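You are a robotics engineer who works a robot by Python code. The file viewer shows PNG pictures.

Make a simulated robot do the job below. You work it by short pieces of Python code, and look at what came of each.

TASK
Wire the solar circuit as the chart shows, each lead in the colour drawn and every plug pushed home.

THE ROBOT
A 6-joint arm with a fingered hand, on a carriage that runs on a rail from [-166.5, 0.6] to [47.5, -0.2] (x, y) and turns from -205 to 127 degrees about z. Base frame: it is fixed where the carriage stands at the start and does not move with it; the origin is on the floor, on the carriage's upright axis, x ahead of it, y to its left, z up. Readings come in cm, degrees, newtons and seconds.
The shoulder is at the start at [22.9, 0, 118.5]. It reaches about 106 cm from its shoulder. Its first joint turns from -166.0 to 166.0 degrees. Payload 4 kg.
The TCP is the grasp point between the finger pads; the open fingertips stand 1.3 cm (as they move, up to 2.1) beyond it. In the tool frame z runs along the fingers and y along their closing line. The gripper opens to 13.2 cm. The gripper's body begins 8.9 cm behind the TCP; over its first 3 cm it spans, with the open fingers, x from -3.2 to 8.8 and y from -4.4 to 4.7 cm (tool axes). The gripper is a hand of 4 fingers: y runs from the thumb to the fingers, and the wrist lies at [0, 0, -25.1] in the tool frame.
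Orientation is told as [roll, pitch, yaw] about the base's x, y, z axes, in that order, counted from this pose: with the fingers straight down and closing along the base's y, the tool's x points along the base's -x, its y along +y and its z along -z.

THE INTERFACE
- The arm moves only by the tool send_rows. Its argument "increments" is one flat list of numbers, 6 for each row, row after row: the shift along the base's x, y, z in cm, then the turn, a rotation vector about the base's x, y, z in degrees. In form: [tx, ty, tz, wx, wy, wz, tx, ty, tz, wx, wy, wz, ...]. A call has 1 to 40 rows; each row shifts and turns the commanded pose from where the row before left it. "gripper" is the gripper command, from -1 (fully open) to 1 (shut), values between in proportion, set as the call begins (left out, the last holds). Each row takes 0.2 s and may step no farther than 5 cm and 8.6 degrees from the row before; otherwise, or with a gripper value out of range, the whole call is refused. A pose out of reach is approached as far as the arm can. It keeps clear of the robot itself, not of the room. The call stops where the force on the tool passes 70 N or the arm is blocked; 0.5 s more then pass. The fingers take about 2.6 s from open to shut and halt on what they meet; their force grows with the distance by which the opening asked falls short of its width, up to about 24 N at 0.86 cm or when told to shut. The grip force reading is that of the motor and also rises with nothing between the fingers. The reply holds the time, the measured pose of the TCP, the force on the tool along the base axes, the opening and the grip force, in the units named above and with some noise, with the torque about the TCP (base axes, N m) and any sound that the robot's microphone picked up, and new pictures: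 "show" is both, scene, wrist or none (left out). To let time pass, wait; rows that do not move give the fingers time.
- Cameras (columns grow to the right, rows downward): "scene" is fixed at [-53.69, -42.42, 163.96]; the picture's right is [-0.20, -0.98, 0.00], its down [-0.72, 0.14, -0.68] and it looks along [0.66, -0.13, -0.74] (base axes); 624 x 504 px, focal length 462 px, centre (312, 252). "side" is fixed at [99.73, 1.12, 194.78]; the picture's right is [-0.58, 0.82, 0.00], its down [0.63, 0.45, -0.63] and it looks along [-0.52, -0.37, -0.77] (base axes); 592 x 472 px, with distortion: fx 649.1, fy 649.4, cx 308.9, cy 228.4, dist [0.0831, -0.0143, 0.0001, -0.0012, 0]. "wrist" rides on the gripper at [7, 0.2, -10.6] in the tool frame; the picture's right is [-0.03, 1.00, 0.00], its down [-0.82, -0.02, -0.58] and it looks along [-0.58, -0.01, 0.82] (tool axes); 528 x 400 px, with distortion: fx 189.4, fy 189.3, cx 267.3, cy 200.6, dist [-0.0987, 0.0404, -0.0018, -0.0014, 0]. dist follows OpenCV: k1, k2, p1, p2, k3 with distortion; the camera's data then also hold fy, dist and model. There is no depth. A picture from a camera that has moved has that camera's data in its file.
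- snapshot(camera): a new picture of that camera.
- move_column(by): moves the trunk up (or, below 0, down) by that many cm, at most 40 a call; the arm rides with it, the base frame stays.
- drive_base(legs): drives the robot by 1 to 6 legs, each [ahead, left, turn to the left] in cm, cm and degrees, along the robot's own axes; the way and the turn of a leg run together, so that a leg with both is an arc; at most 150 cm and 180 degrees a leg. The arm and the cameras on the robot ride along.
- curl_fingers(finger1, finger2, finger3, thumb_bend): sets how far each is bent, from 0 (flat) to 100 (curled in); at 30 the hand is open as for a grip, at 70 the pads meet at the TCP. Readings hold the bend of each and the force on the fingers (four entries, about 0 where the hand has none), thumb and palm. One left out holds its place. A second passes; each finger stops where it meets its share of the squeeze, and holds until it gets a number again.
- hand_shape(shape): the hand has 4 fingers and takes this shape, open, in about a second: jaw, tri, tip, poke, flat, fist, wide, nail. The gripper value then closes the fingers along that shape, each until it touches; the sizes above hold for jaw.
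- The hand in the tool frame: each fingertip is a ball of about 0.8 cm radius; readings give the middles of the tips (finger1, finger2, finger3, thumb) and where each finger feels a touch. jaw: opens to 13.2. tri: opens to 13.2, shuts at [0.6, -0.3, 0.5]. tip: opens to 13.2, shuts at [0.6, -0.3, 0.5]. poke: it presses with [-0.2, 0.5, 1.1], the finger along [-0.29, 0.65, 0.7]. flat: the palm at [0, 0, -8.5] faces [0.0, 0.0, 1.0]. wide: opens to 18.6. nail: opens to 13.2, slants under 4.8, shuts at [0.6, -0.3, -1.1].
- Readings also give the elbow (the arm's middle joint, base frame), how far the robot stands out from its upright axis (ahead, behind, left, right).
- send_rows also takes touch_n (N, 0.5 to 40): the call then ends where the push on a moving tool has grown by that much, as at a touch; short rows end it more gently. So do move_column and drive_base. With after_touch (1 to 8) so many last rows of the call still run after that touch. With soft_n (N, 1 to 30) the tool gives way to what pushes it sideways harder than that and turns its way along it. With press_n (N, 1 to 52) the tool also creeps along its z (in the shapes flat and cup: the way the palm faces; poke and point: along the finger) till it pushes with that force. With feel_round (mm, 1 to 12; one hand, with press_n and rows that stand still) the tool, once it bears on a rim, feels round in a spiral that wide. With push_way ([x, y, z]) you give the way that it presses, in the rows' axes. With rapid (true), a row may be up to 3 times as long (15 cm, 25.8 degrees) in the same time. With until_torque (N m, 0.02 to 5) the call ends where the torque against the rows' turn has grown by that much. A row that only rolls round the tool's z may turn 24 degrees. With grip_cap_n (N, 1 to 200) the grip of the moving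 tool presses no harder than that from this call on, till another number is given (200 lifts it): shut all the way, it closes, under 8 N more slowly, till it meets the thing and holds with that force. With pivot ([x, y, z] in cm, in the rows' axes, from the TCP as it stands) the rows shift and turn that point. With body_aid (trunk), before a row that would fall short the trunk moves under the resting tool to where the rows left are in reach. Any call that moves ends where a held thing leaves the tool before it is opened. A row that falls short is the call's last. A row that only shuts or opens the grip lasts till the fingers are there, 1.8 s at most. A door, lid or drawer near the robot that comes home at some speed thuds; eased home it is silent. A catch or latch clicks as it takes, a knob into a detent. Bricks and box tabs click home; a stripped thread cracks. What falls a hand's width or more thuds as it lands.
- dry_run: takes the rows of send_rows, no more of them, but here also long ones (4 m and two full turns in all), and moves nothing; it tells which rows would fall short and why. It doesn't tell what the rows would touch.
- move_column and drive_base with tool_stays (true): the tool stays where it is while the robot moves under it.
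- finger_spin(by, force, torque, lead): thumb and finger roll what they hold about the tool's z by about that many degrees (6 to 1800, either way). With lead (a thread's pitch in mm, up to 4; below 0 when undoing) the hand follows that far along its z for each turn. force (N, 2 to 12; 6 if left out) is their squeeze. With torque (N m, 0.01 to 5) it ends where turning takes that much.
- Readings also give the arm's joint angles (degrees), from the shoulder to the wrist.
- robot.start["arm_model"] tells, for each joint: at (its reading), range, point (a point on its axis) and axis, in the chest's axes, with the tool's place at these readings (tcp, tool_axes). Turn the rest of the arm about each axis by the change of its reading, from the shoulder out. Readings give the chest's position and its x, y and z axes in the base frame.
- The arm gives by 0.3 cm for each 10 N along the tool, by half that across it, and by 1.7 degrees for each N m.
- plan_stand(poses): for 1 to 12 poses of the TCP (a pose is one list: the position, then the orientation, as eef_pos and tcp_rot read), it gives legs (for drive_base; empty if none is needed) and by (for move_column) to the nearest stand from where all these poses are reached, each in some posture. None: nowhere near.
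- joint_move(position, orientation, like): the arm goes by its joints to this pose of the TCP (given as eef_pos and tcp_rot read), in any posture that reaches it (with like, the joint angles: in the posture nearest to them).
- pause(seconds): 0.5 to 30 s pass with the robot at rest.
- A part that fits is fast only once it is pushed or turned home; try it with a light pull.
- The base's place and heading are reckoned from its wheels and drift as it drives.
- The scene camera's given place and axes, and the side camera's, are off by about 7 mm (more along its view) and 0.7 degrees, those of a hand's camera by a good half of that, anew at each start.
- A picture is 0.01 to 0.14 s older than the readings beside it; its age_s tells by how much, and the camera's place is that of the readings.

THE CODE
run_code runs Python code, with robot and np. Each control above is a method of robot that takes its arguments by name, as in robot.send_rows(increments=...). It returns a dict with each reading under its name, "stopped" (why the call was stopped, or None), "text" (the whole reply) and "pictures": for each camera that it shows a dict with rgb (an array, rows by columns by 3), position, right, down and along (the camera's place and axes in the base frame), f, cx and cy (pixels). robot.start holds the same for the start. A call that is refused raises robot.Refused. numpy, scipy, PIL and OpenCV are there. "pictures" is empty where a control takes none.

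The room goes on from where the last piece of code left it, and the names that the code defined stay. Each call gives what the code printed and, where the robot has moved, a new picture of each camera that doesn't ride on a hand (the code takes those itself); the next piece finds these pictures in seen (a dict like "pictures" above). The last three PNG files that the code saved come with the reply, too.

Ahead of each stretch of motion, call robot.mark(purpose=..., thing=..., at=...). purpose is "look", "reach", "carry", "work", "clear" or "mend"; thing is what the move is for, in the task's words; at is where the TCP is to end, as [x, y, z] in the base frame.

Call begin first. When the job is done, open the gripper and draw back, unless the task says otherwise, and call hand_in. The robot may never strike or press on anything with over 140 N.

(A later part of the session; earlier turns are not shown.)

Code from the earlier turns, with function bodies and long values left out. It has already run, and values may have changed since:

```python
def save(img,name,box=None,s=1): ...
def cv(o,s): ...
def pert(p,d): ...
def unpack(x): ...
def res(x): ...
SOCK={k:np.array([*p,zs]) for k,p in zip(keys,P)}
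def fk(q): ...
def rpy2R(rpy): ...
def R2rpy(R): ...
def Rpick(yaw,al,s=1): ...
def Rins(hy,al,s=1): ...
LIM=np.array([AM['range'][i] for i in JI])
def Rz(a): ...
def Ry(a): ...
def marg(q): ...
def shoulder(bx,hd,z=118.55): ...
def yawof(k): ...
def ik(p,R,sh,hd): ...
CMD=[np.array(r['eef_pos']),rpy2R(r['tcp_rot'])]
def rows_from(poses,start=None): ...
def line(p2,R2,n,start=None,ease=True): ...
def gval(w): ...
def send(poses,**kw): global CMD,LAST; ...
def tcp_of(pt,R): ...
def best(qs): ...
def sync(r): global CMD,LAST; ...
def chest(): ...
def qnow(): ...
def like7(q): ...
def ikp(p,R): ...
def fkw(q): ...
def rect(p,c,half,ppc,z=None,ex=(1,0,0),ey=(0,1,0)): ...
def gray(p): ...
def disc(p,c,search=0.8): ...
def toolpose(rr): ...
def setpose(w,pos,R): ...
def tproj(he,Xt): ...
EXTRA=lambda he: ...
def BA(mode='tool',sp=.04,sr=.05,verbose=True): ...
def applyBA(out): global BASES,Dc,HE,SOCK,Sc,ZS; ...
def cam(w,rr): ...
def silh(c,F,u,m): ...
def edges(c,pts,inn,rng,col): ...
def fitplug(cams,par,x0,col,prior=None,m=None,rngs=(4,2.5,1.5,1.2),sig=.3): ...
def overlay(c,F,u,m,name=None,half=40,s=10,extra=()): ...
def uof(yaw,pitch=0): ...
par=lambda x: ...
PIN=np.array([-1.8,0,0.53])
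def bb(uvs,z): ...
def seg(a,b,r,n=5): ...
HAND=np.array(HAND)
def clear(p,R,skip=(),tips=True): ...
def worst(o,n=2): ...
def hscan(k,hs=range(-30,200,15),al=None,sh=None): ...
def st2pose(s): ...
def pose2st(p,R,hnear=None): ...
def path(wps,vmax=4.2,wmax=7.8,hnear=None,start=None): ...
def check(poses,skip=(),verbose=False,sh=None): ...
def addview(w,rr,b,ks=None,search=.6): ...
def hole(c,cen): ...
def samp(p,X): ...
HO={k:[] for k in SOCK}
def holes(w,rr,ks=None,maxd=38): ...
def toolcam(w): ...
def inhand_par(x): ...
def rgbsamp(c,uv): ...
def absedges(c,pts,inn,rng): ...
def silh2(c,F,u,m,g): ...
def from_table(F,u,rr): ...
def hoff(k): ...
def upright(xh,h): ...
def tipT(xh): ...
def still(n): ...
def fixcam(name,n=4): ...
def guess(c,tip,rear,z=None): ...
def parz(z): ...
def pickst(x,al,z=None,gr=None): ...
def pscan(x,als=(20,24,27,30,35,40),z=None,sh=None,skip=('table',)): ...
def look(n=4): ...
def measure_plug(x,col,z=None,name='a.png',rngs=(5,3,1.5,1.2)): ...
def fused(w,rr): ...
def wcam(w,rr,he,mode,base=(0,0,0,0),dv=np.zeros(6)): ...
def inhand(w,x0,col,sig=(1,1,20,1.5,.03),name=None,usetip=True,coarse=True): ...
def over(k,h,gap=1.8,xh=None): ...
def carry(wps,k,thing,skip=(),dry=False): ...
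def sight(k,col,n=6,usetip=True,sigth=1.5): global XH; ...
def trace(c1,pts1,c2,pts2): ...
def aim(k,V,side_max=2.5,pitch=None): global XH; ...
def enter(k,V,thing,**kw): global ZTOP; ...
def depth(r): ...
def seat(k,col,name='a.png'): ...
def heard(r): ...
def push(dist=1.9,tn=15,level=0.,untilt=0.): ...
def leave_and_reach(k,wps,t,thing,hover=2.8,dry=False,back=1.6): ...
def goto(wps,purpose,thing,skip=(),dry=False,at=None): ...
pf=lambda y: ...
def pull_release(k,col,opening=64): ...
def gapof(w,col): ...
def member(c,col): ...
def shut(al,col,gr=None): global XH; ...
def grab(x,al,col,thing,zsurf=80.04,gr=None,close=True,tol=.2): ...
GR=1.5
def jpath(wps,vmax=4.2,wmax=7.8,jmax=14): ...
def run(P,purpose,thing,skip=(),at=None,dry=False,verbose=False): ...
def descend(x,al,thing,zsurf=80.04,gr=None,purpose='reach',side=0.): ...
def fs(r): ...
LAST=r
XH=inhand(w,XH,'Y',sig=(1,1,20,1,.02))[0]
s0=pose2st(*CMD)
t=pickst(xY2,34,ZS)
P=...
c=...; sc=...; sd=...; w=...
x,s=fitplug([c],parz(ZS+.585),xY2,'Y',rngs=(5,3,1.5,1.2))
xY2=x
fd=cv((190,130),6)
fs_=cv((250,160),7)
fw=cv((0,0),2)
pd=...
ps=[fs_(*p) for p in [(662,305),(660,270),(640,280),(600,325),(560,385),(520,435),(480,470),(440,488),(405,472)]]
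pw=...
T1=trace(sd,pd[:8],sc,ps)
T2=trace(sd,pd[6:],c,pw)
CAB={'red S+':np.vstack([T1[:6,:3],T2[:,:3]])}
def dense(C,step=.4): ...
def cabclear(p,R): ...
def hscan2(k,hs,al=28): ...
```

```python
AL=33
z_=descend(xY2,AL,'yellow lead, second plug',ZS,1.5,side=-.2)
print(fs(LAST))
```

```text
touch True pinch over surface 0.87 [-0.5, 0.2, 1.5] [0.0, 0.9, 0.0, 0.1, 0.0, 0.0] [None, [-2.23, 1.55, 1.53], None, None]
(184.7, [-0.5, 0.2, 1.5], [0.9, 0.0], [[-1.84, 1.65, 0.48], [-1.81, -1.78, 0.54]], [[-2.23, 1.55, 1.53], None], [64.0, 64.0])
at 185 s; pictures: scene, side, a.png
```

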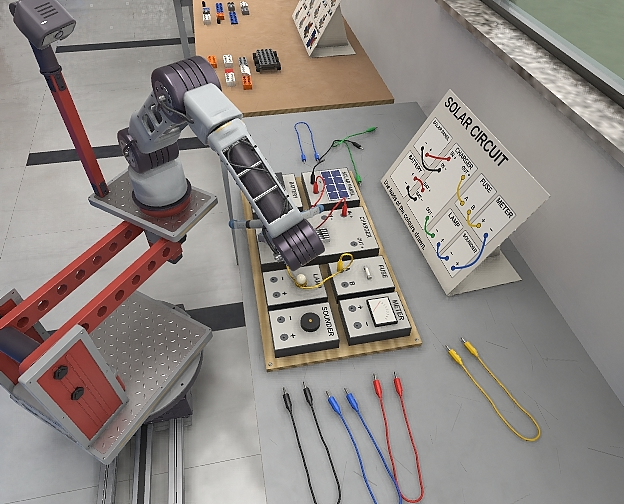

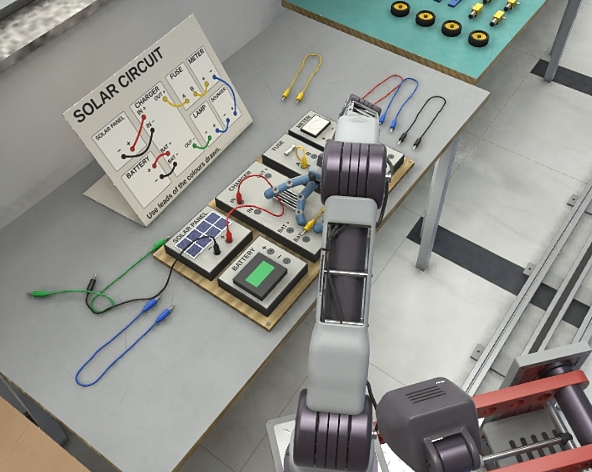

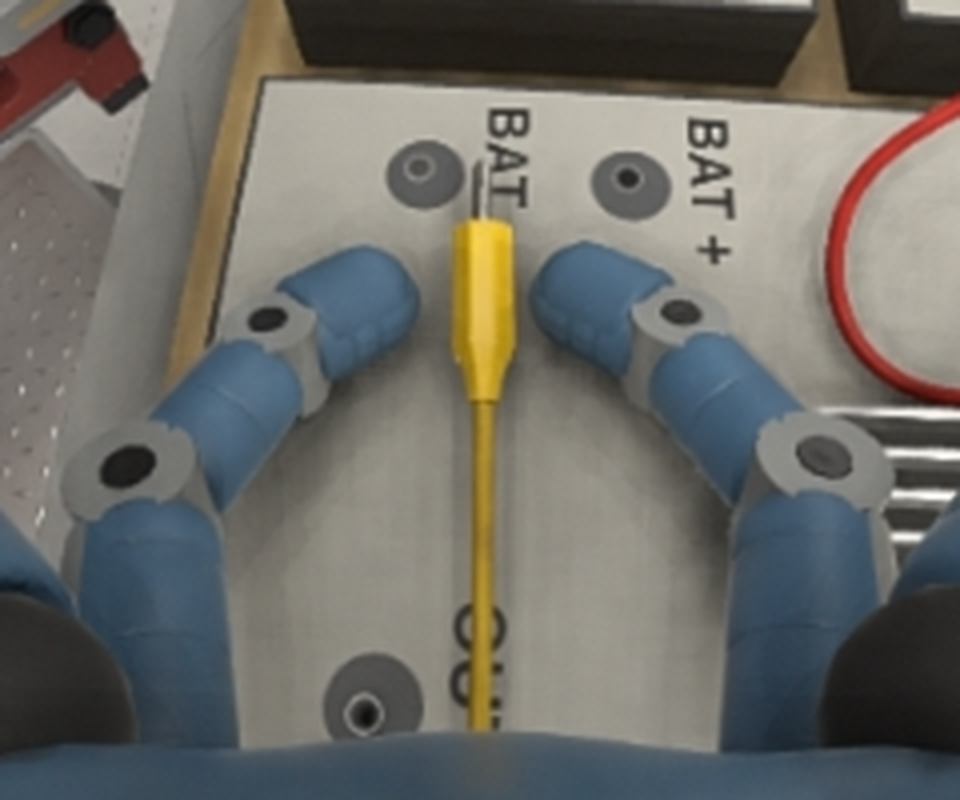

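```python
def pinch(al,col,gr=1.5,press=.32,verbose=True):
    r=send([(CMD[0]+[0,0,.08],CMD[1])]*2)
    r=robot.curl_fingers(finger2=67.5,finger3=67.5); c0=[CMD[0].copy(),CMD[1].copy()]; globals()['LAST']=r
    if verbose: print('light',fs(r))
    r=send([(c0[0]-[0,0,press*i/3],c0[1]) for i in (1,2,3,3)],touch_n=4)
    if verbose: print('pressed',r['stopped'] is not None,fs(r))
    return shut(al,col,gr)
print(pinch(AL,'Y')); print(fs(LAST))
```

```text
light (186.2, [0.6, 0.4, -0.3], [0.1, 0.0], [[-1.84, 1.28, 0.46], [-1.74, -1.36, 0.59]], [None, None], [67.0, 67.0])
pressed True (187.6, [1.1, -0.1, 2.2], [0.5, 1.9], [[-1.84, 1.28, 0.46], [-1.8, -1.23, 0.66]], [[-1.92, 0.53, 0.64], [-2.23, -0.97, 1.25]], [67.0, 67.0])
[0.1, 6.5, 6.7, 0.1, 0.0, 0.1] [[-1.83, 1.24, 0.59], [-1.76, -1.05, 0.48]] [None, [-2.01, 0.76, 0.61], [-1.94, -0.49, 0.52], None]
in hand [ 1.42  0.06 -2.9  33.06 -0.25] 6.0
True
(188.6, [1.0, -1.1, 0.1], [6.5, 6.7], [[-1.83, 1.24, 0.59], [-1.76, -1.05, 0.48]], [[-2.01, 0.76, 0.61], [-1.94, -0.49, 0.52]], [68.0, 69.0])
at 189 s; pictures: scene, side, a.png
```

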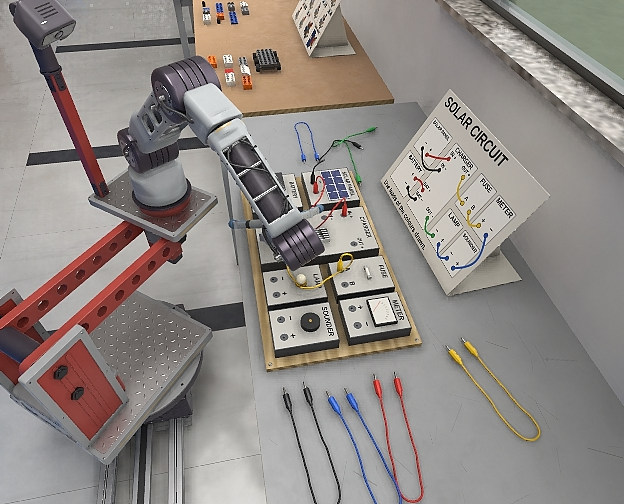

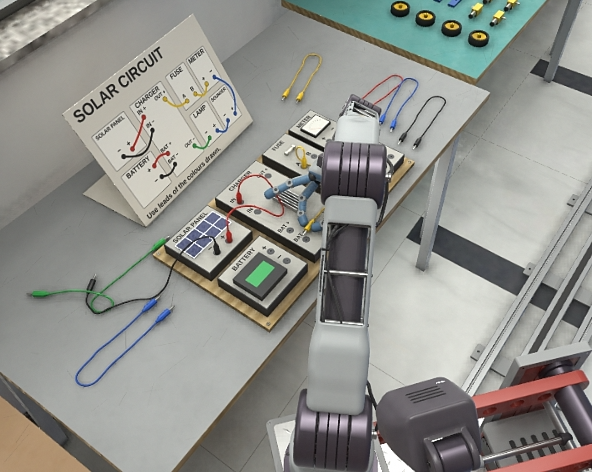

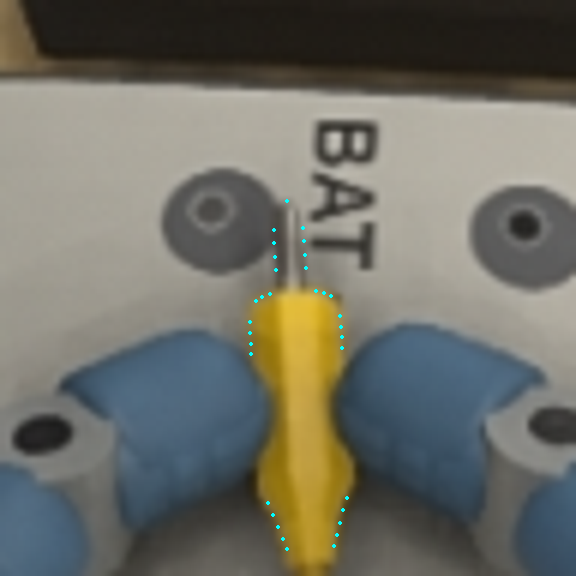

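```python
s0=pose2st(*CMD); tO=over('O+',25,1.8); print(s0,tO)
robot.mark(purpose='carry',thing='yellow lead, plug for CHARGER OUT+',at=list(map(float,st2pose(tO)[0])))
P=path([[s0[0]-.5,s0[1],s0[2]+2.2,s0[3],s0[4]+3]]); check(P); r=send(P+[P[-1]]); print(fs(r))
```

```text
[ 26.25 -51.16  85.07   4.27 -56.9 ] [ 19.25 -68.42  89.04  25.    33.06]
rows 2 margin 5.0 max step 1.0 min|J5| 110.0 end [111  39  80  22 110 -67] [('sink', 1.3), ('modules', 2.5), ('lamp', 5.0)]
(189.4, [0.0, 0.6, -0.5], [6.1, 6.6], [[-1.83, 1.24, 0.59], [-1.76, -1.05, 0.48]], [[-2.03, 0.74, 0.59], [-1.88, -0.54, 0.49]], [68.0, 69.0])
at 189 s; pictures: scene, side
```

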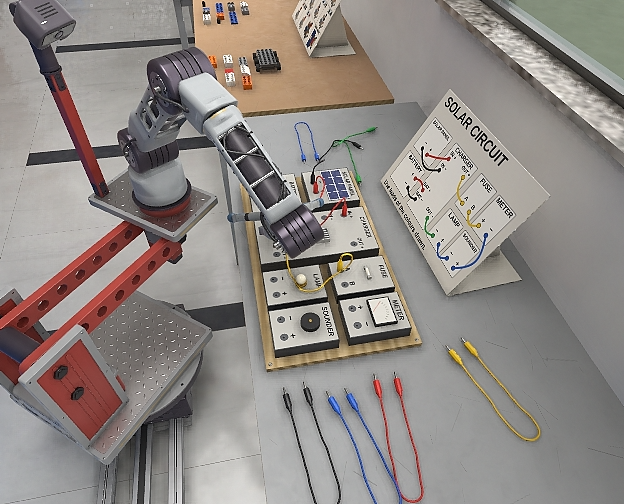

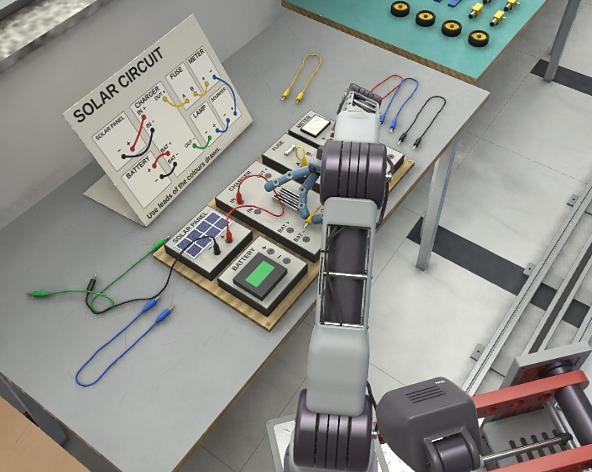

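```python
P=path([[22.5,-53.5,95,5,-38],[18,-59.5,102.5,12,-3],[18.3,-67.5,99,22,26],[tO[0],tO[1],tO[2]+3,tO[3],tO[4]],tO])
print([cabclear(*p)['red S+'][0] for p in P])
if run(P,'carry','yellow lead, plug for CHARGER OUT+'):
    print(fs(LAST)); V=sight('O+','Y',n=3)
```

```text
[3.0, 4.8, 6.8, 8.6, 10.3, 11.6, 12.3, 12.2, 11.9, 11.2, 10.4, 9.3, 6.9, 4.1, 2.5]
rows 15 margin 5.0 max step 11.0 min|J5| 30.0 end [ 85  18 106 -33  30 -35] [('sink', 3.0), ('modules', 3.5), ('plug IN+', 3.6)]
{'time': 192.8, 'stopped': None, 'contact_force': [-0.9, -0.1, 1.2], 'grip_force': 6.0, 'joint angles': [85.1, 18.4, 0.0, 106.0, -32.8, 30.1, -35.1]}
(192.8, [-0.9, -0.1, 1.2], [5.1, 5.8], [[-1.83, 1.17, 0.5], [-1.79, -0.9, 0.38]], [[-1.98, 0.62, 0.65], [-2.06, -0.4, 0.45]], [69.0, 70.0])
in hand [ 1.42  0.06 -2.9  33.06 -0.25] -> [ 1.31  0.06 -0.96 34.91 -0.26] 8.6 disc (array([0.08, 0.13, 0.  ]), 0.012, 0.833)
hole [-0.18 -0.14  0.  ] 0.64 before [[-0.14, -0.15, 0.78, 11.86]]
at 193 s; pictures: scene, side, a.png, b.png
```

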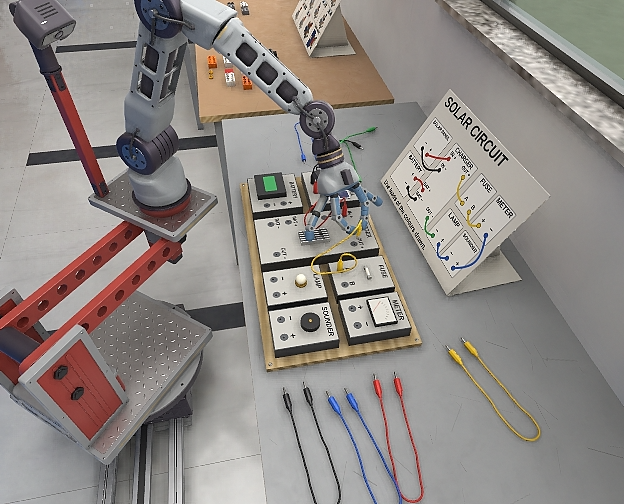

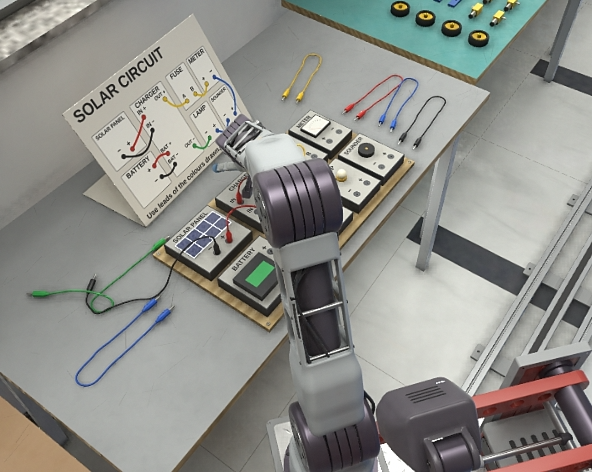

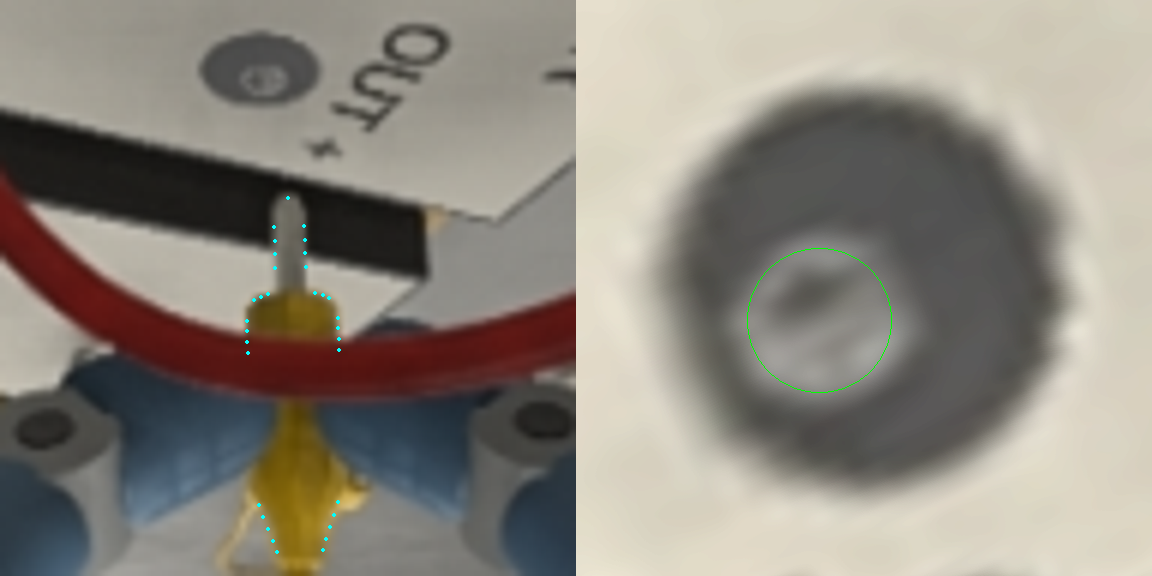

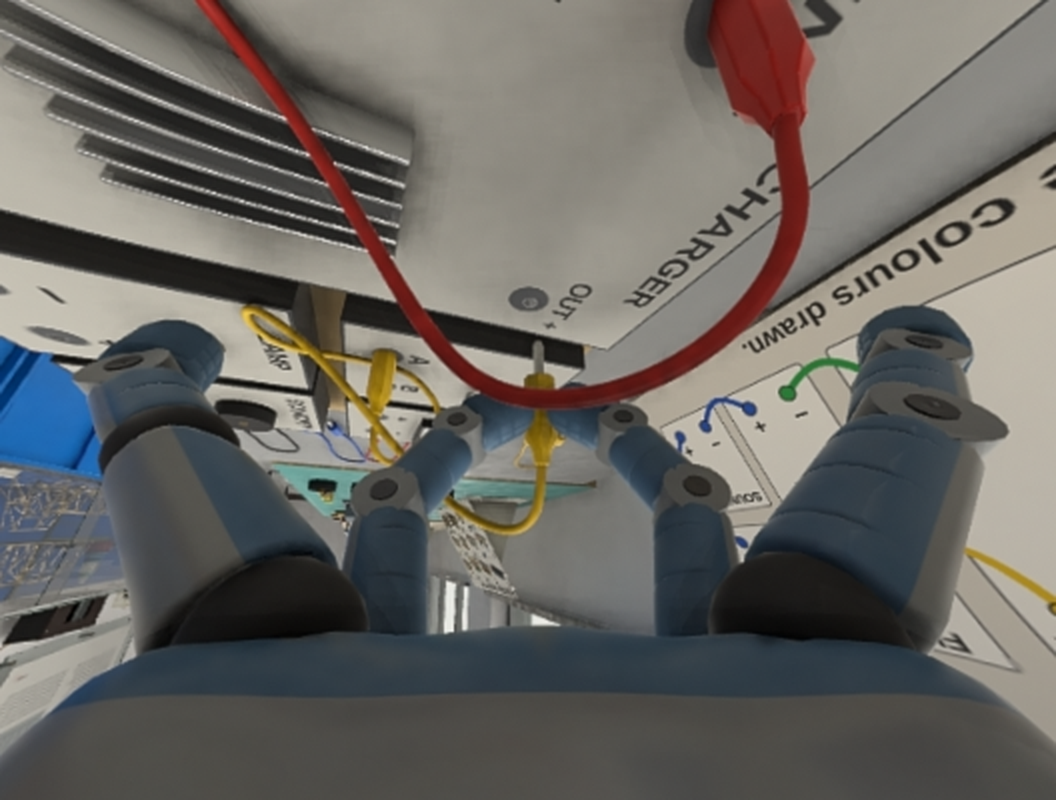

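```python
x0=V['xh'].copy(); x0[4]=-.52
x2,cost,im=inhand(V['w'],x0,'Y',sig=(1,1,20,1.5,.02),coarse=False); print(x2,cost); V['xh']=x2
dp,dR,H=aim('O+',V,side_max=2.5,pitch=32); p=CMD[0]+dp; R=dR@CMD[1]; ZTOP=V['p'][2]+dp[2]; print(dp)
robot.mark(purpose='work',thing='yellow lead, plug into CHARGER OUT+',at=list(map(float,V['p']+dp-[0,0,1.6])))
r=send([(p+[0,0,z],R) for z in (1.1,.6,.25,-.15,-.55,-.9,-1.2)],touch_n=3.5); print(fs(r)); dep=depth(r)
w,c=look(1); save(w['rgb'],'a.png',(150,110,390,310),4)
```

```text
[ 1.39  0.06 -0.97 37.8  -0.52] 6.748716484323889
[-0.08  0.32 -1.82]
(194.8, [1.1, -0.1, -0.3], [5.9, 6.1], [[-1.84, 1.12, 0.34], [-1.79, -0.9, 0.38]], [[-2.01, 0.58, 0.65], [-1.97, -0.36, 0.5]], [69.0, 70.0])
depth 0.53 stopped True F [1.1, -0.1, -0.3] fingers [0.0, 5.9, 6.1, 0.0, 0.0, 0.0] []
at 195 s; pictures: scene, side, a.png
```

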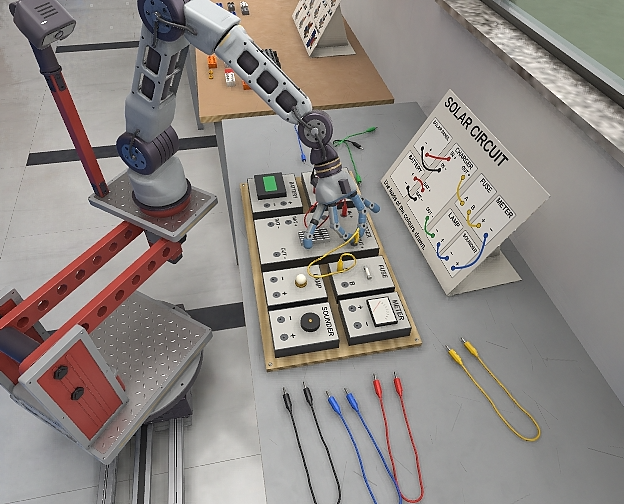

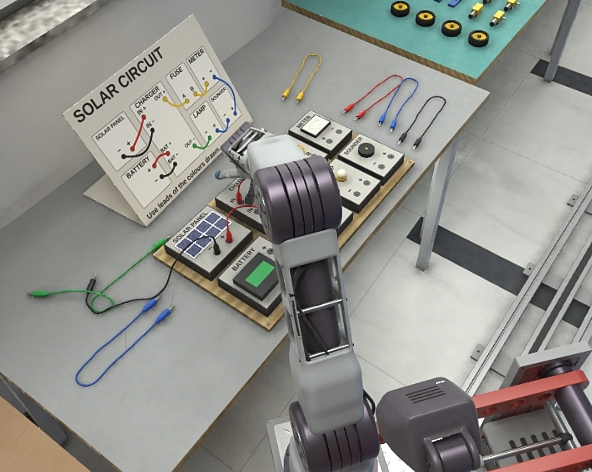

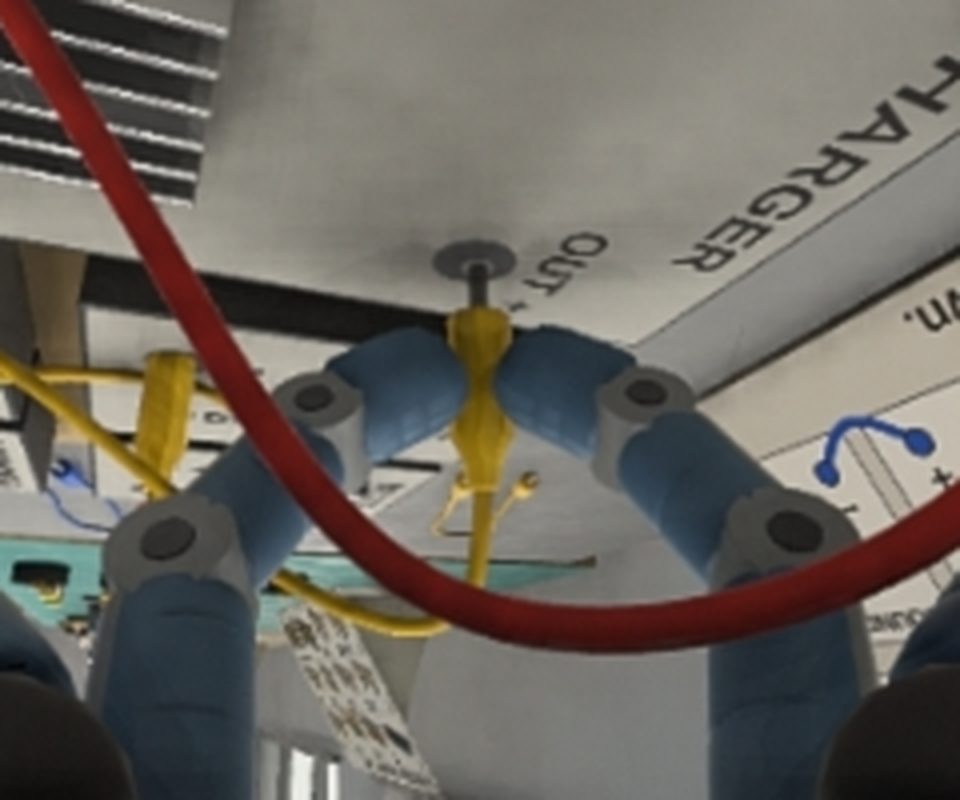

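```python
r=push(2.55-dep,16,level=1.,untilt=4)
print(fs(r)); x2,F=seat('O+','Y'); save(look(1)[0]['rgb'],'b.png',(150,110,390,310),4)
```

```text
depth 1.15 stopped True F [6.3, 0.8, 1.1] fingers [0.1, 7.5, 6.4, 0.0, 0.0, 0.0] []
None
(197.2, [6.3, 0.8, 1.1], [7.5, 6.4], [[-1.84, 1.12, 0.34], [-1.79, -0.9, 0.38]], [[-2.02, 0.6, 0.5], [-1.99, -0.31, 0.49]], [69.0, 70.0])
in hand [ 0.89  0.02 -2.69 37.88 -0.52] body front [-0.12  0.15  0.75]
at 197 s; pictures: scene, side, a.png, b.png
```

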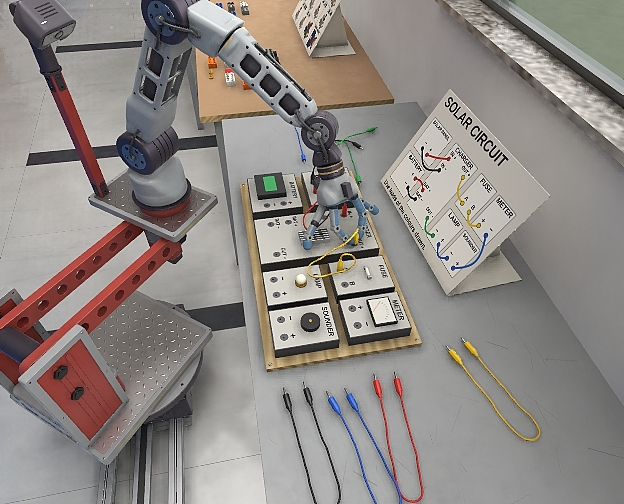

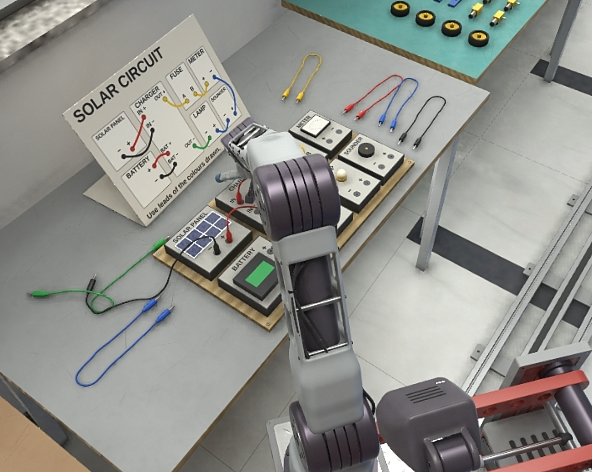

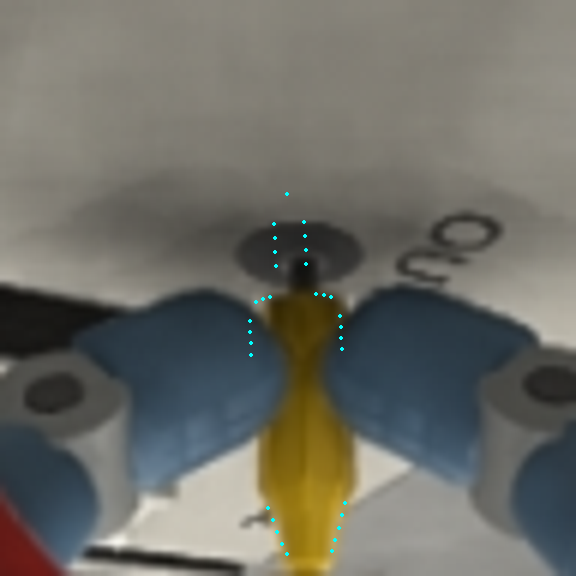

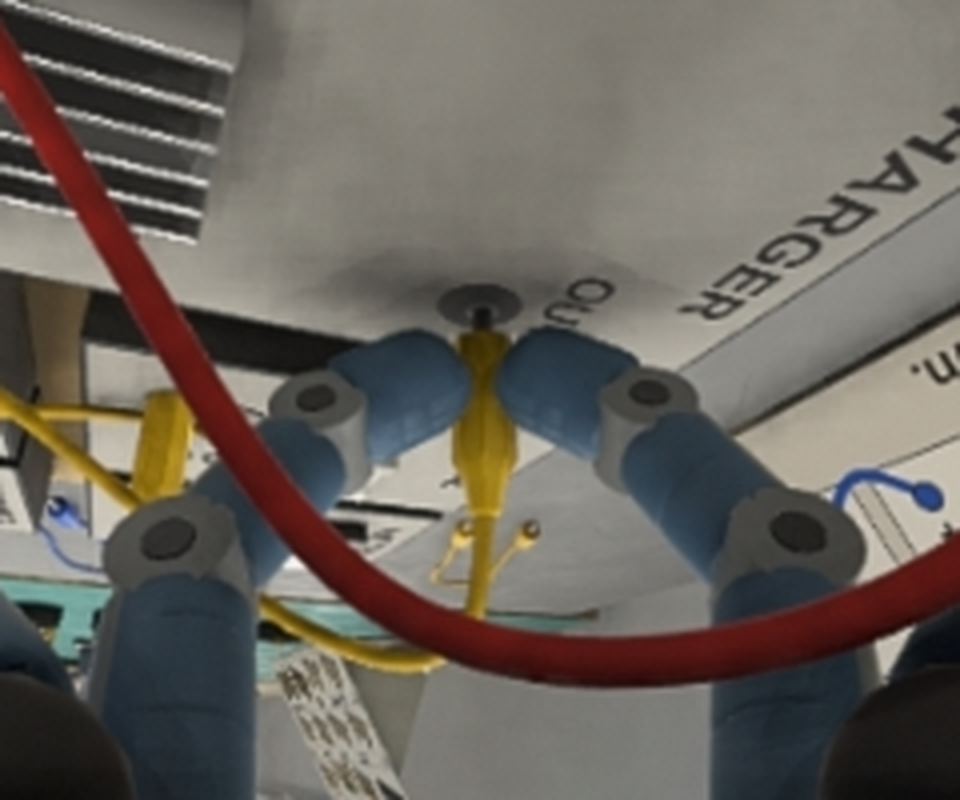

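```python
robot.mark(purpose='mend',thing='yellow plug in CHARGER OUT+, grip anew',at=list(map(float,CMD[0]+[0,0,.7])))
w,c=look(1); pm,Rm=w['fz']; sm=pose2st(pm,Rm); print('pinch - hole',sm[:3]-H,sm[3:])
r=send([(CMD[0]+[.12,.02,0],CMD[1])]*2); print(fs(r))
c0=[CMD[0].copy(),CMD[1].copy()]; r=robot.curl_fingers(finger2=66,finger3=66); LAST=r; print(fs(r))
w,c=look(2); save(w['rgb'],'a.png',(200,140,340,280),6)
pm,Rm=w['fz']; sm=pose2st(pm,Rm); print('pinch - hole',sm[:3]-H,sm[3:])
```

```text
pinch - hole [0.34 0.32 1.75] [25.21 28.33]
(197.7, [4.2, 1.2, 1.3], [7.8, 6.2], [[-1.84, 1.12, 0.34], [-1.79, -0.9, 0.38]], [[-1.99, 0.56, 0.55], [-1.93, -0.34, 0.48]], [69.0, 70.0])
(198.9, [-0.5, -0.2, -0.1], [0.1, 0.0], [[-1.82, 1.54, 0.53], [-1.76, -1.47, 0.52]], [None, None], [66.0, 66.0])
pinch - hole [0.22 0.26 1.69] [25.23 28.18]
at 199 s; pictures: scene, side, a.png
```

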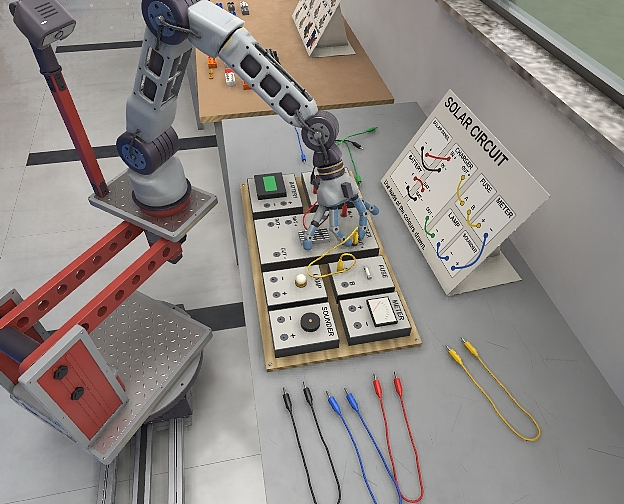

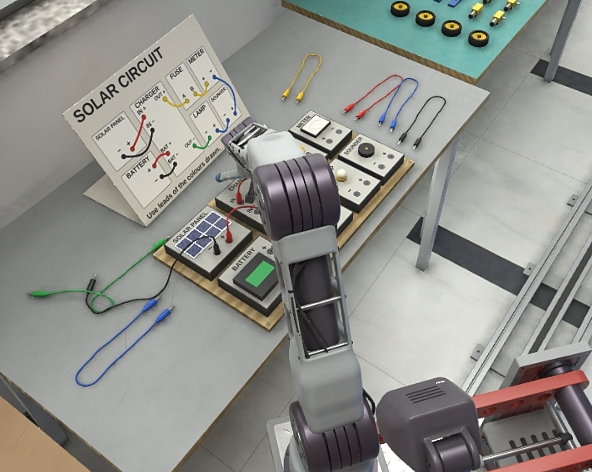

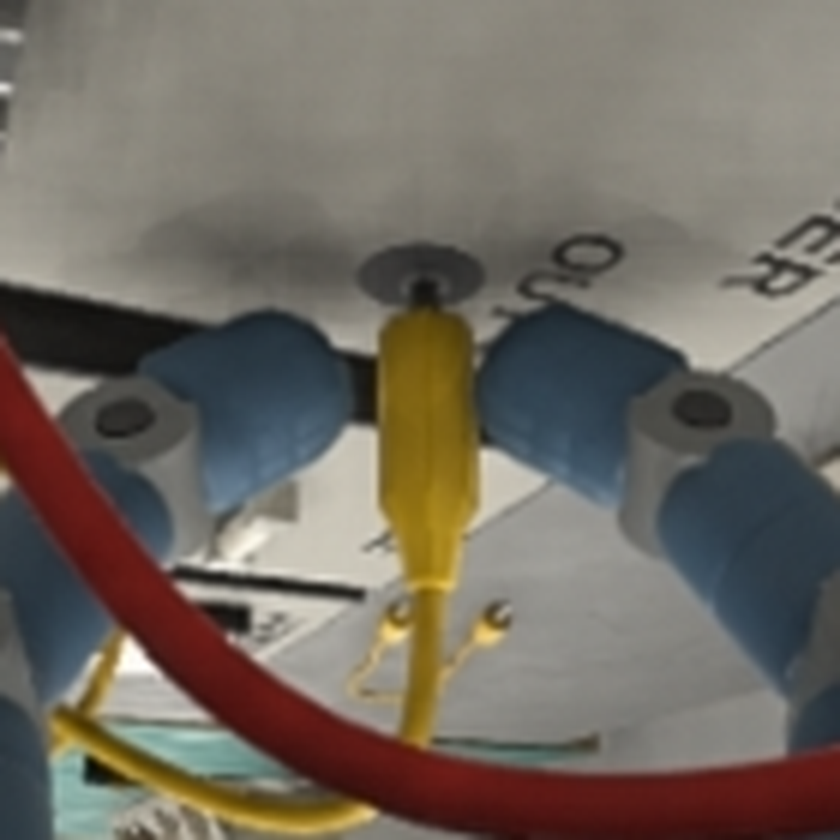

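```python
R=Rins(25,26); pin=CMD[0]+CMD[1]@PIN+[-.26,-.27,.62]; R=R@Rins(25,28.2).T@CMD[1]
r=send([(pin-R@PIN,R)]*2)
shut(26,'Y',1.5); print(fs(LAST))
robot.mark(purpose='work',thing='yellow lead, plug into CHARGER OUT+',at=list(map(float,CMD[0]-[0,0,.8])))
r=push(1.7,16); print(fs(r)); x2,F=seat('O+','Y')
```

```text
[0.1, 7.3, 7.1, 0.1, 0.1, 0.1] [[-1.79, 1.19, 0.39], [-1.86, -1.19, 0.44]] [None, [-1.83, 0.59, 0.31], [-1.79, -0.58, 0.32], None]
in hand [ 1.68 -0.02  0.31 26.01 -0.24] 10.9
(200.4, [0.1, -0.6, 0.2], [7.3, 7.1], [[-1.79, 1.19, 0.39], [-1.86, -1.19, 0.44]], [[-1.83, 0.59, 0.31], [-1.79, -0.58, 0.32]], [68.0, 69.0])
depth 1.61 stopped False F [-2.1, -0.2, 12.6] fingers [0.0, 10.3, 10.8, 0.0, 0.0, 0.1] ['heard: snap']
None
(202.2, [-2.1, -0.2, 12.6], [10.3, 10.8], [[-1.8, 1.15, 0.29], [-1.77, -1.06, 0.27]], [[-1.79, 0.58, 0.4], [-1.7, -0.59, 0.2]], [69.0, 69.0])
in hand [ 1.43 -0.03 -0.1  27.99 -0.23] body front [-0.42 -0.21 -0.24]
at 202 s; pictures: scene, side, a.png
```

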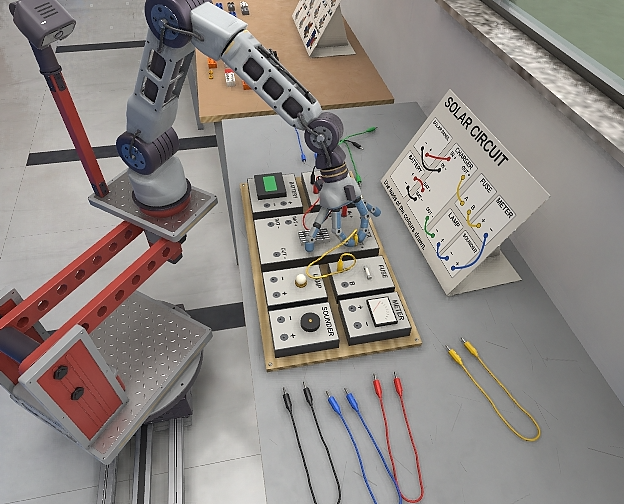

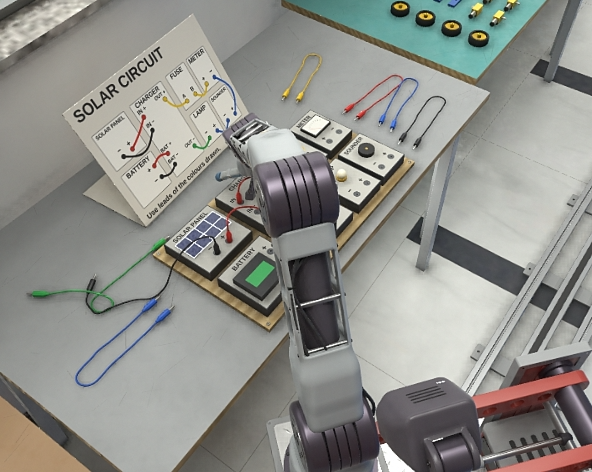

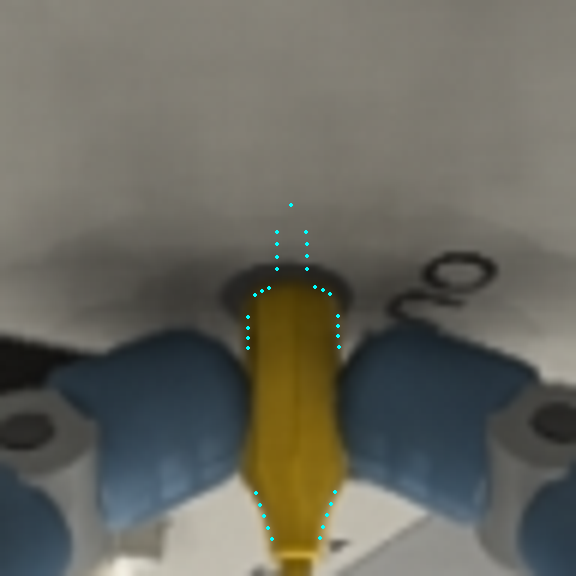

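```python
ok=pull_release('O+','Y')
sh0,hd0=chest(); print(sh0,hd0)
sc=fixcam('scene',6); sd=fixcam('side',6); save(sd['rgb'],'b.png',(10,220,240,400),5); save(sc['rgb'],'c.png',(250,190,400,320),7)
xB=np.array([58.6,-63.9,175.])
for dx in (0,-15,-30):
    sh=(sh0+[dx,0,0],hd0); print('base dx',dx)
    print(' pick',[np.round(q).astype(int).tolist() for q in ik(*st2pose(pickst(xB,24)),*sh)])
    for k in ('N-','L+'):
        for hy in (-20,0,30,90,120,150,165,180,200):
            R=Rins(hy,24); p=tcp_of(SOCK[k]+[0,0,GR],R); q=[q for q in ik(p,R,*sh) if q[4]>0]
            print('  ',k,hy,(np.round(q[0]).astype(int),round(marg(q[0]))) if q else None, worst(clear(p,R,skip=('modules','table','board',k)),1) if dx==0 else '')
```

```text
pull [-1.81, -1.55, -0.12] []
pull [-1.43, -0.94, -0.09] []
in hand [ 1.63 -0.01  0.12 27.57 -0.23] body front [-0.38 -0.13 -0.23]
NOT RELEASED
[ 62.43 -20.72  88.59] -39.8
base dx 0
 pick [[26, 32, 115, -53, 84, -118], [26, 32, 115, 127, -84, 62]]
   N- -20 (array([108,  30,  90, -26,  48, -22]), 56) [('sounder', 0.6)]
   N- 0 (array([111,  26,  96, -19,  38, -48]), 51) [('sounder', 0.8)]
   N- 30 (array([ 117,   25,   98,    5,   33, -101]), 47) [('lamp', -0.9)]
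   N- 90 (array([ 126,   35,   81,   27,   61, -178]), -6) [('sounder', 2.9)]
   N- 120 (array([126,  44,  64,  23,  80, 158]), 14) [('sounder', 2.0)]
   N- 150 (array([124,  55,  43,  17,  99, 137]), 16) [('sounder', 0.9)]
   N- 165 (array([122,  62,  30,  14, 109, 126]), 6) [('sounder', 0.7)]
   N- 180 None [('sounder', 0.6)]
   N- 200 None [('sounder', 0.9)]
   L+ -20 (array([104,  23, 101, -28,  46, -16]), 46) [('lamp', 0.8)]
   L+ 0 (array([107,  20, 106, -22,  36, -41]), 41) [('lamp', 0.1)]
   L+ 30 (array([114,  18, 109,   3,  29, -97]), 38) [('lamp', 0.9)]
   L+ 90 (array([125,  27,  95,  28,  55, 180]), -8) [('lamp', 3.7)]
   L+ 120 (array([125,  35,  81,  24,  72, 156]), 16) [('sounder', 1.3)]
   L+ 150 (array([122,  43,  66,  18,  88, 135]), 27) [('sounder', -0.4)]
   L+ 165 (array([120,  47,  59,  14,  94, 124]), 21) [('sounder', 0.2)]
   L+ 180 (array([118,  49,  54,   9,  99, 112]), 16) [('lamp', 0.8)]
   L+ 200 (array([115,  51,  50,   2, 103,  96]), 12) [('lamp', 0.1)]
base dx -15
 pick [[12, 39, 100, -42, 95, -119], [12, 39, 100, 138, -95, 61]]
   N- -20 (array([ 98,  15, 113, -31,  45,  -7]), 34) 
   N- 0 (array([101,  11, 118, -27,  34, -31]), 29) 
   N- 30 (array([109,   9, 122,  -1,  25, -88]), 25) 
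   N- 90 (array([122,  17, 110,  31,  49, 179]), -7) 
   N- 120 (array([122,  25,  98,  26,  65, 155]), 17) 
   N- 150 (array([120,  32,  87,  19,  78, 134]), 37) 
   N- 165 (array([117,  34,  82,  15,  84, 124]), 31) 
   N- 180 (array([115,  37,  78,  10,  88, 113]), 27) 
   N- 200 (array([111,  38,  74,   4,  91,  98]), 24) 
   L+ -20 (array([ 92,  10, 120, -32,  45,   0]), 27) 
   L+ 0 (array([ 95,   6, 126, -30,  35, -22]), 21) 
   L+ 30 (array([104,   2, 130,  -6,  24, -79]), 17) 
   L+ 90 (array([119,  10, 120,  32,  45, 179]), -7) 
   L+ 120 (array([120,  17, 110,  27,  60, 155]), 17) 
   L+ 150 (array([117,  24,  99,  20,  73, 134]), 38) 
   L+ 165 (array([115,  27,  94,  16,  78, 124]), 37) 
   L+ 180 (array([112,  29,  91,  11,  82, 114]), 33) 
   L+ 200 (array([108,  31,  88,   5,  85, 100]), 30) 
base dx -30
 pick [[2, 51, 77, -36, 110, -121], [2, 51, 77, 144, -110, 59]]
   N- -20 (array([ 82,   4, 128, -33,  47,  10]), 19) 
   N- 0 (array([ 85,  -1, 134, -33,  38, -10]), 13) 
   N- 30 (array([ 94,  -6, 139, -15,  25, -61]), 8) 
   N- 90 (array([ 114,    1,  132,   34,   41, -178]), -6) 
   N- 120 (array([116,   8, 123,  29,  55, 156]), 16) 
   N- 150 (array([113,  15, 113,  22,  67, 136]), 34) 
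   N- 165 (array([111,  18, 109,  17,  72, 126]), 38) 
   N- 180 (array([108,  20, 105,  13,  75, 117]), 40) 
   N- 200 (array([104,  22, 102,   7,  79, 104]), 36) 
   L+ -20 (array([ 73,   0, 133, -32,  51,  18]), 14) 
   L+ 0 (array([ 75,  -5, 138, -34,  42,   0]), 9) 
   L+ 30 (array([ 84, -12, 144, -23,  28, -45]), 3) 
   L+ 90 (array([ 108,   -7,  140,   34,   39, -173]), -1) 
   L+ 120 (array([111,   1, 131,  31,  52, 159]), 13) 
   L+ 150 (array([109,   8, 122,  24,  63, 138]), 25) 
   L+ 165 (array([106,  11, 118,  19,  68, 129]), 29) 
   L+ 180 (array([104,  14, 115,  15,  72, 119]), 32) 
   L+ 200 (array([ 99,  16, 111,   9,  75, 107]), 36)
at 204 s; pictures: scene, side, a.png, b.png, c.png
```

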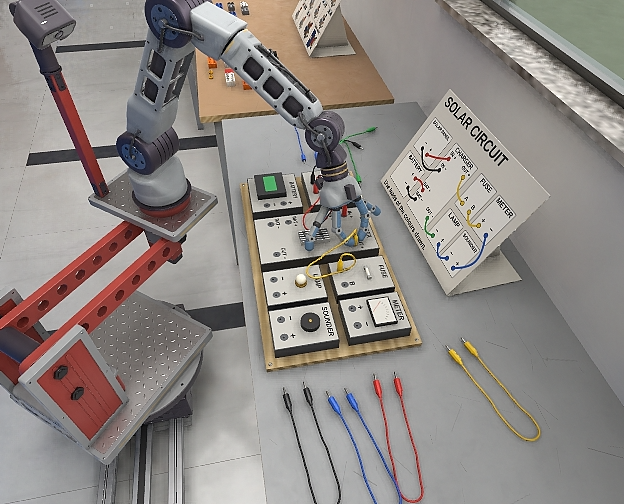

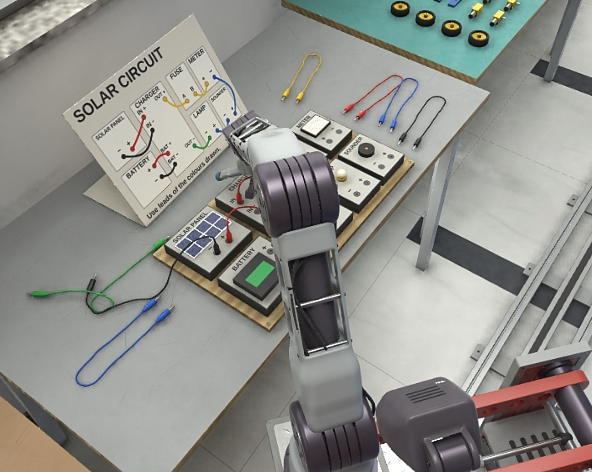

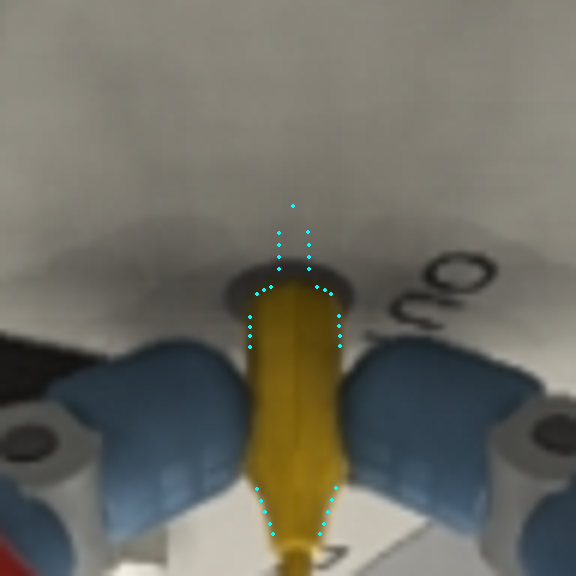

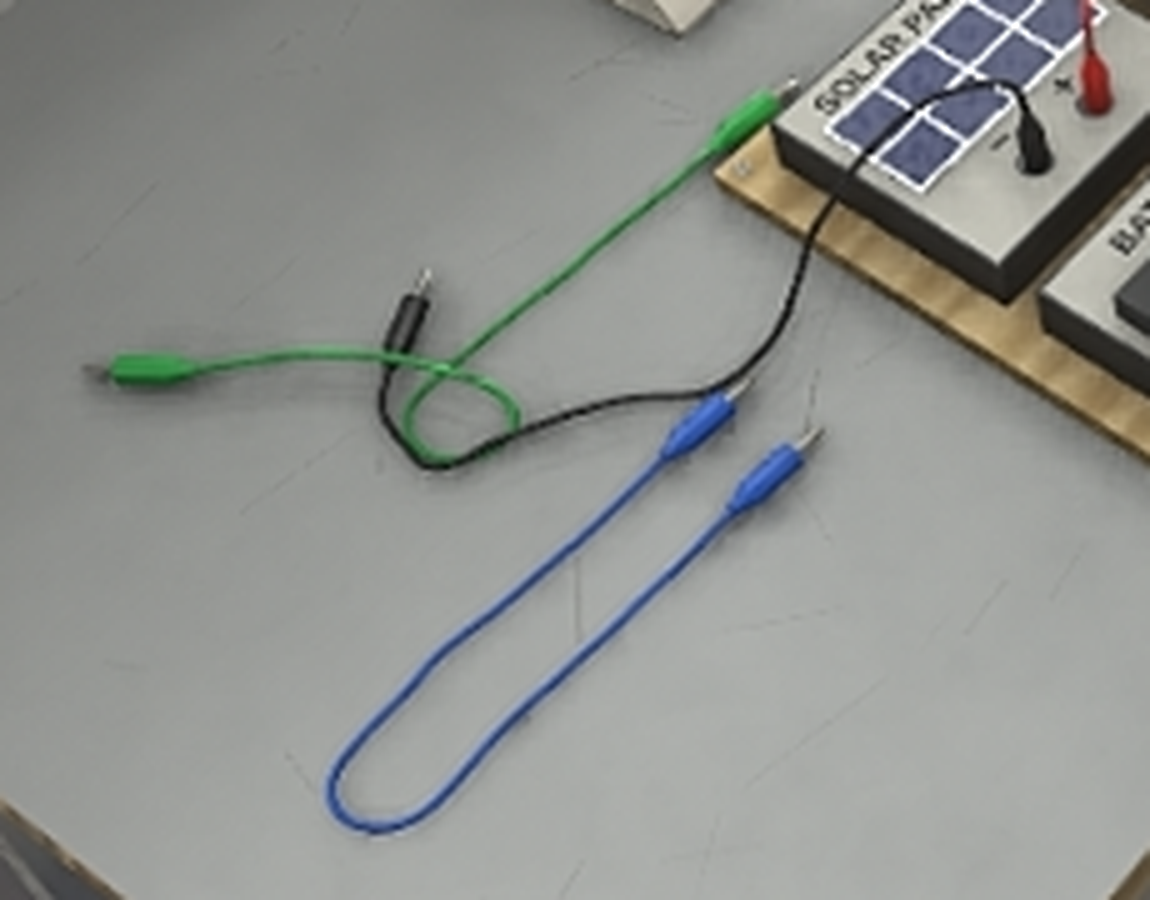

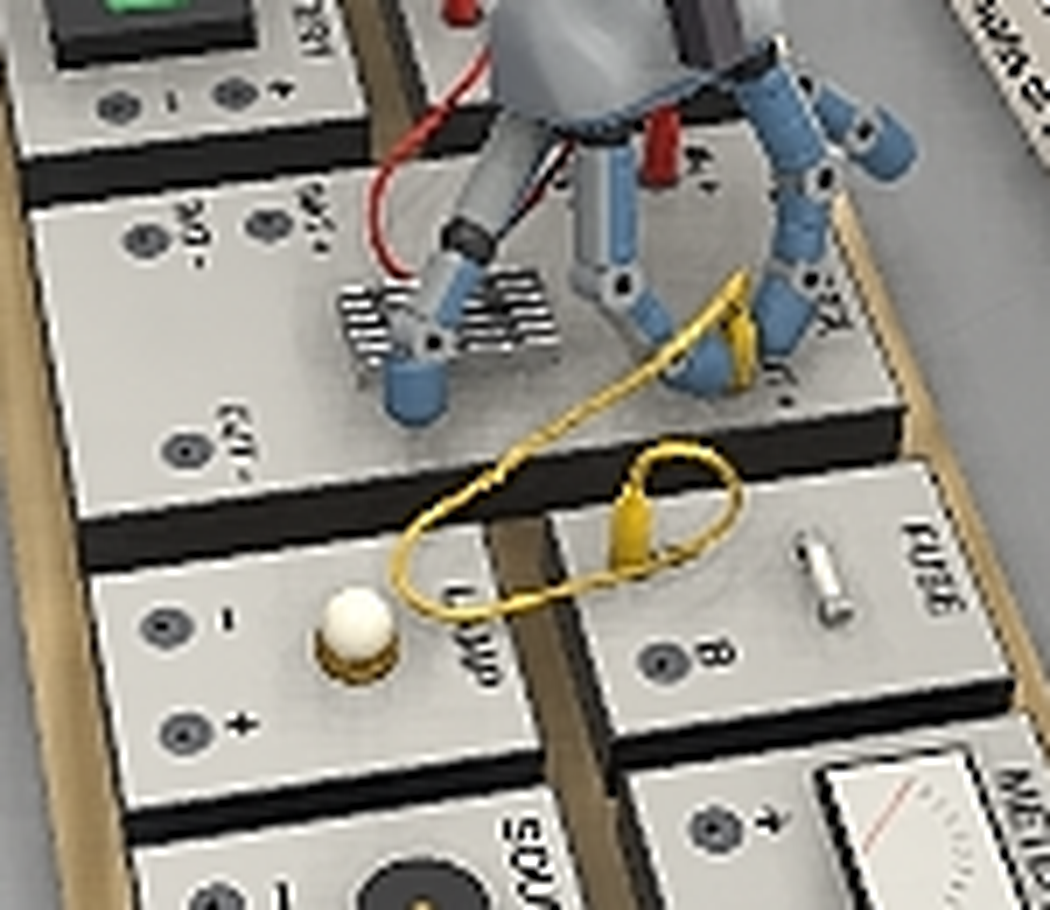

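```python
robot.mark(purpose='work',thing='plug in CHARGER OUT+, light pull',at=list(map(float,CMD[0]+[0,0,.2])))
r=send([(CMD[0]+[0,0,.2],CMD[1])]*4); print(r['mean force'],heard(r),fs(r)); XH[4]=0; x2,F=seat('O+','Y')
```

```text
[-0.69, -0.38, -1.0] [] (205.7, [-0.3, -1.3, -0.9], [6.4, 6.2], [[-1.79, 1.23, 0.35], [-1.81, -1.06, 0.42]], [[-1.83, 0.64, 0.43], [-1.69, -0.63, 0.26]], [68.0, 69.0])
in hand [ 1.65  0.01 -0.18 25.78 -0.  ] body front [-0.11 -0.07  0.16]
at 206 s; pictures: scene, side, a.png
```

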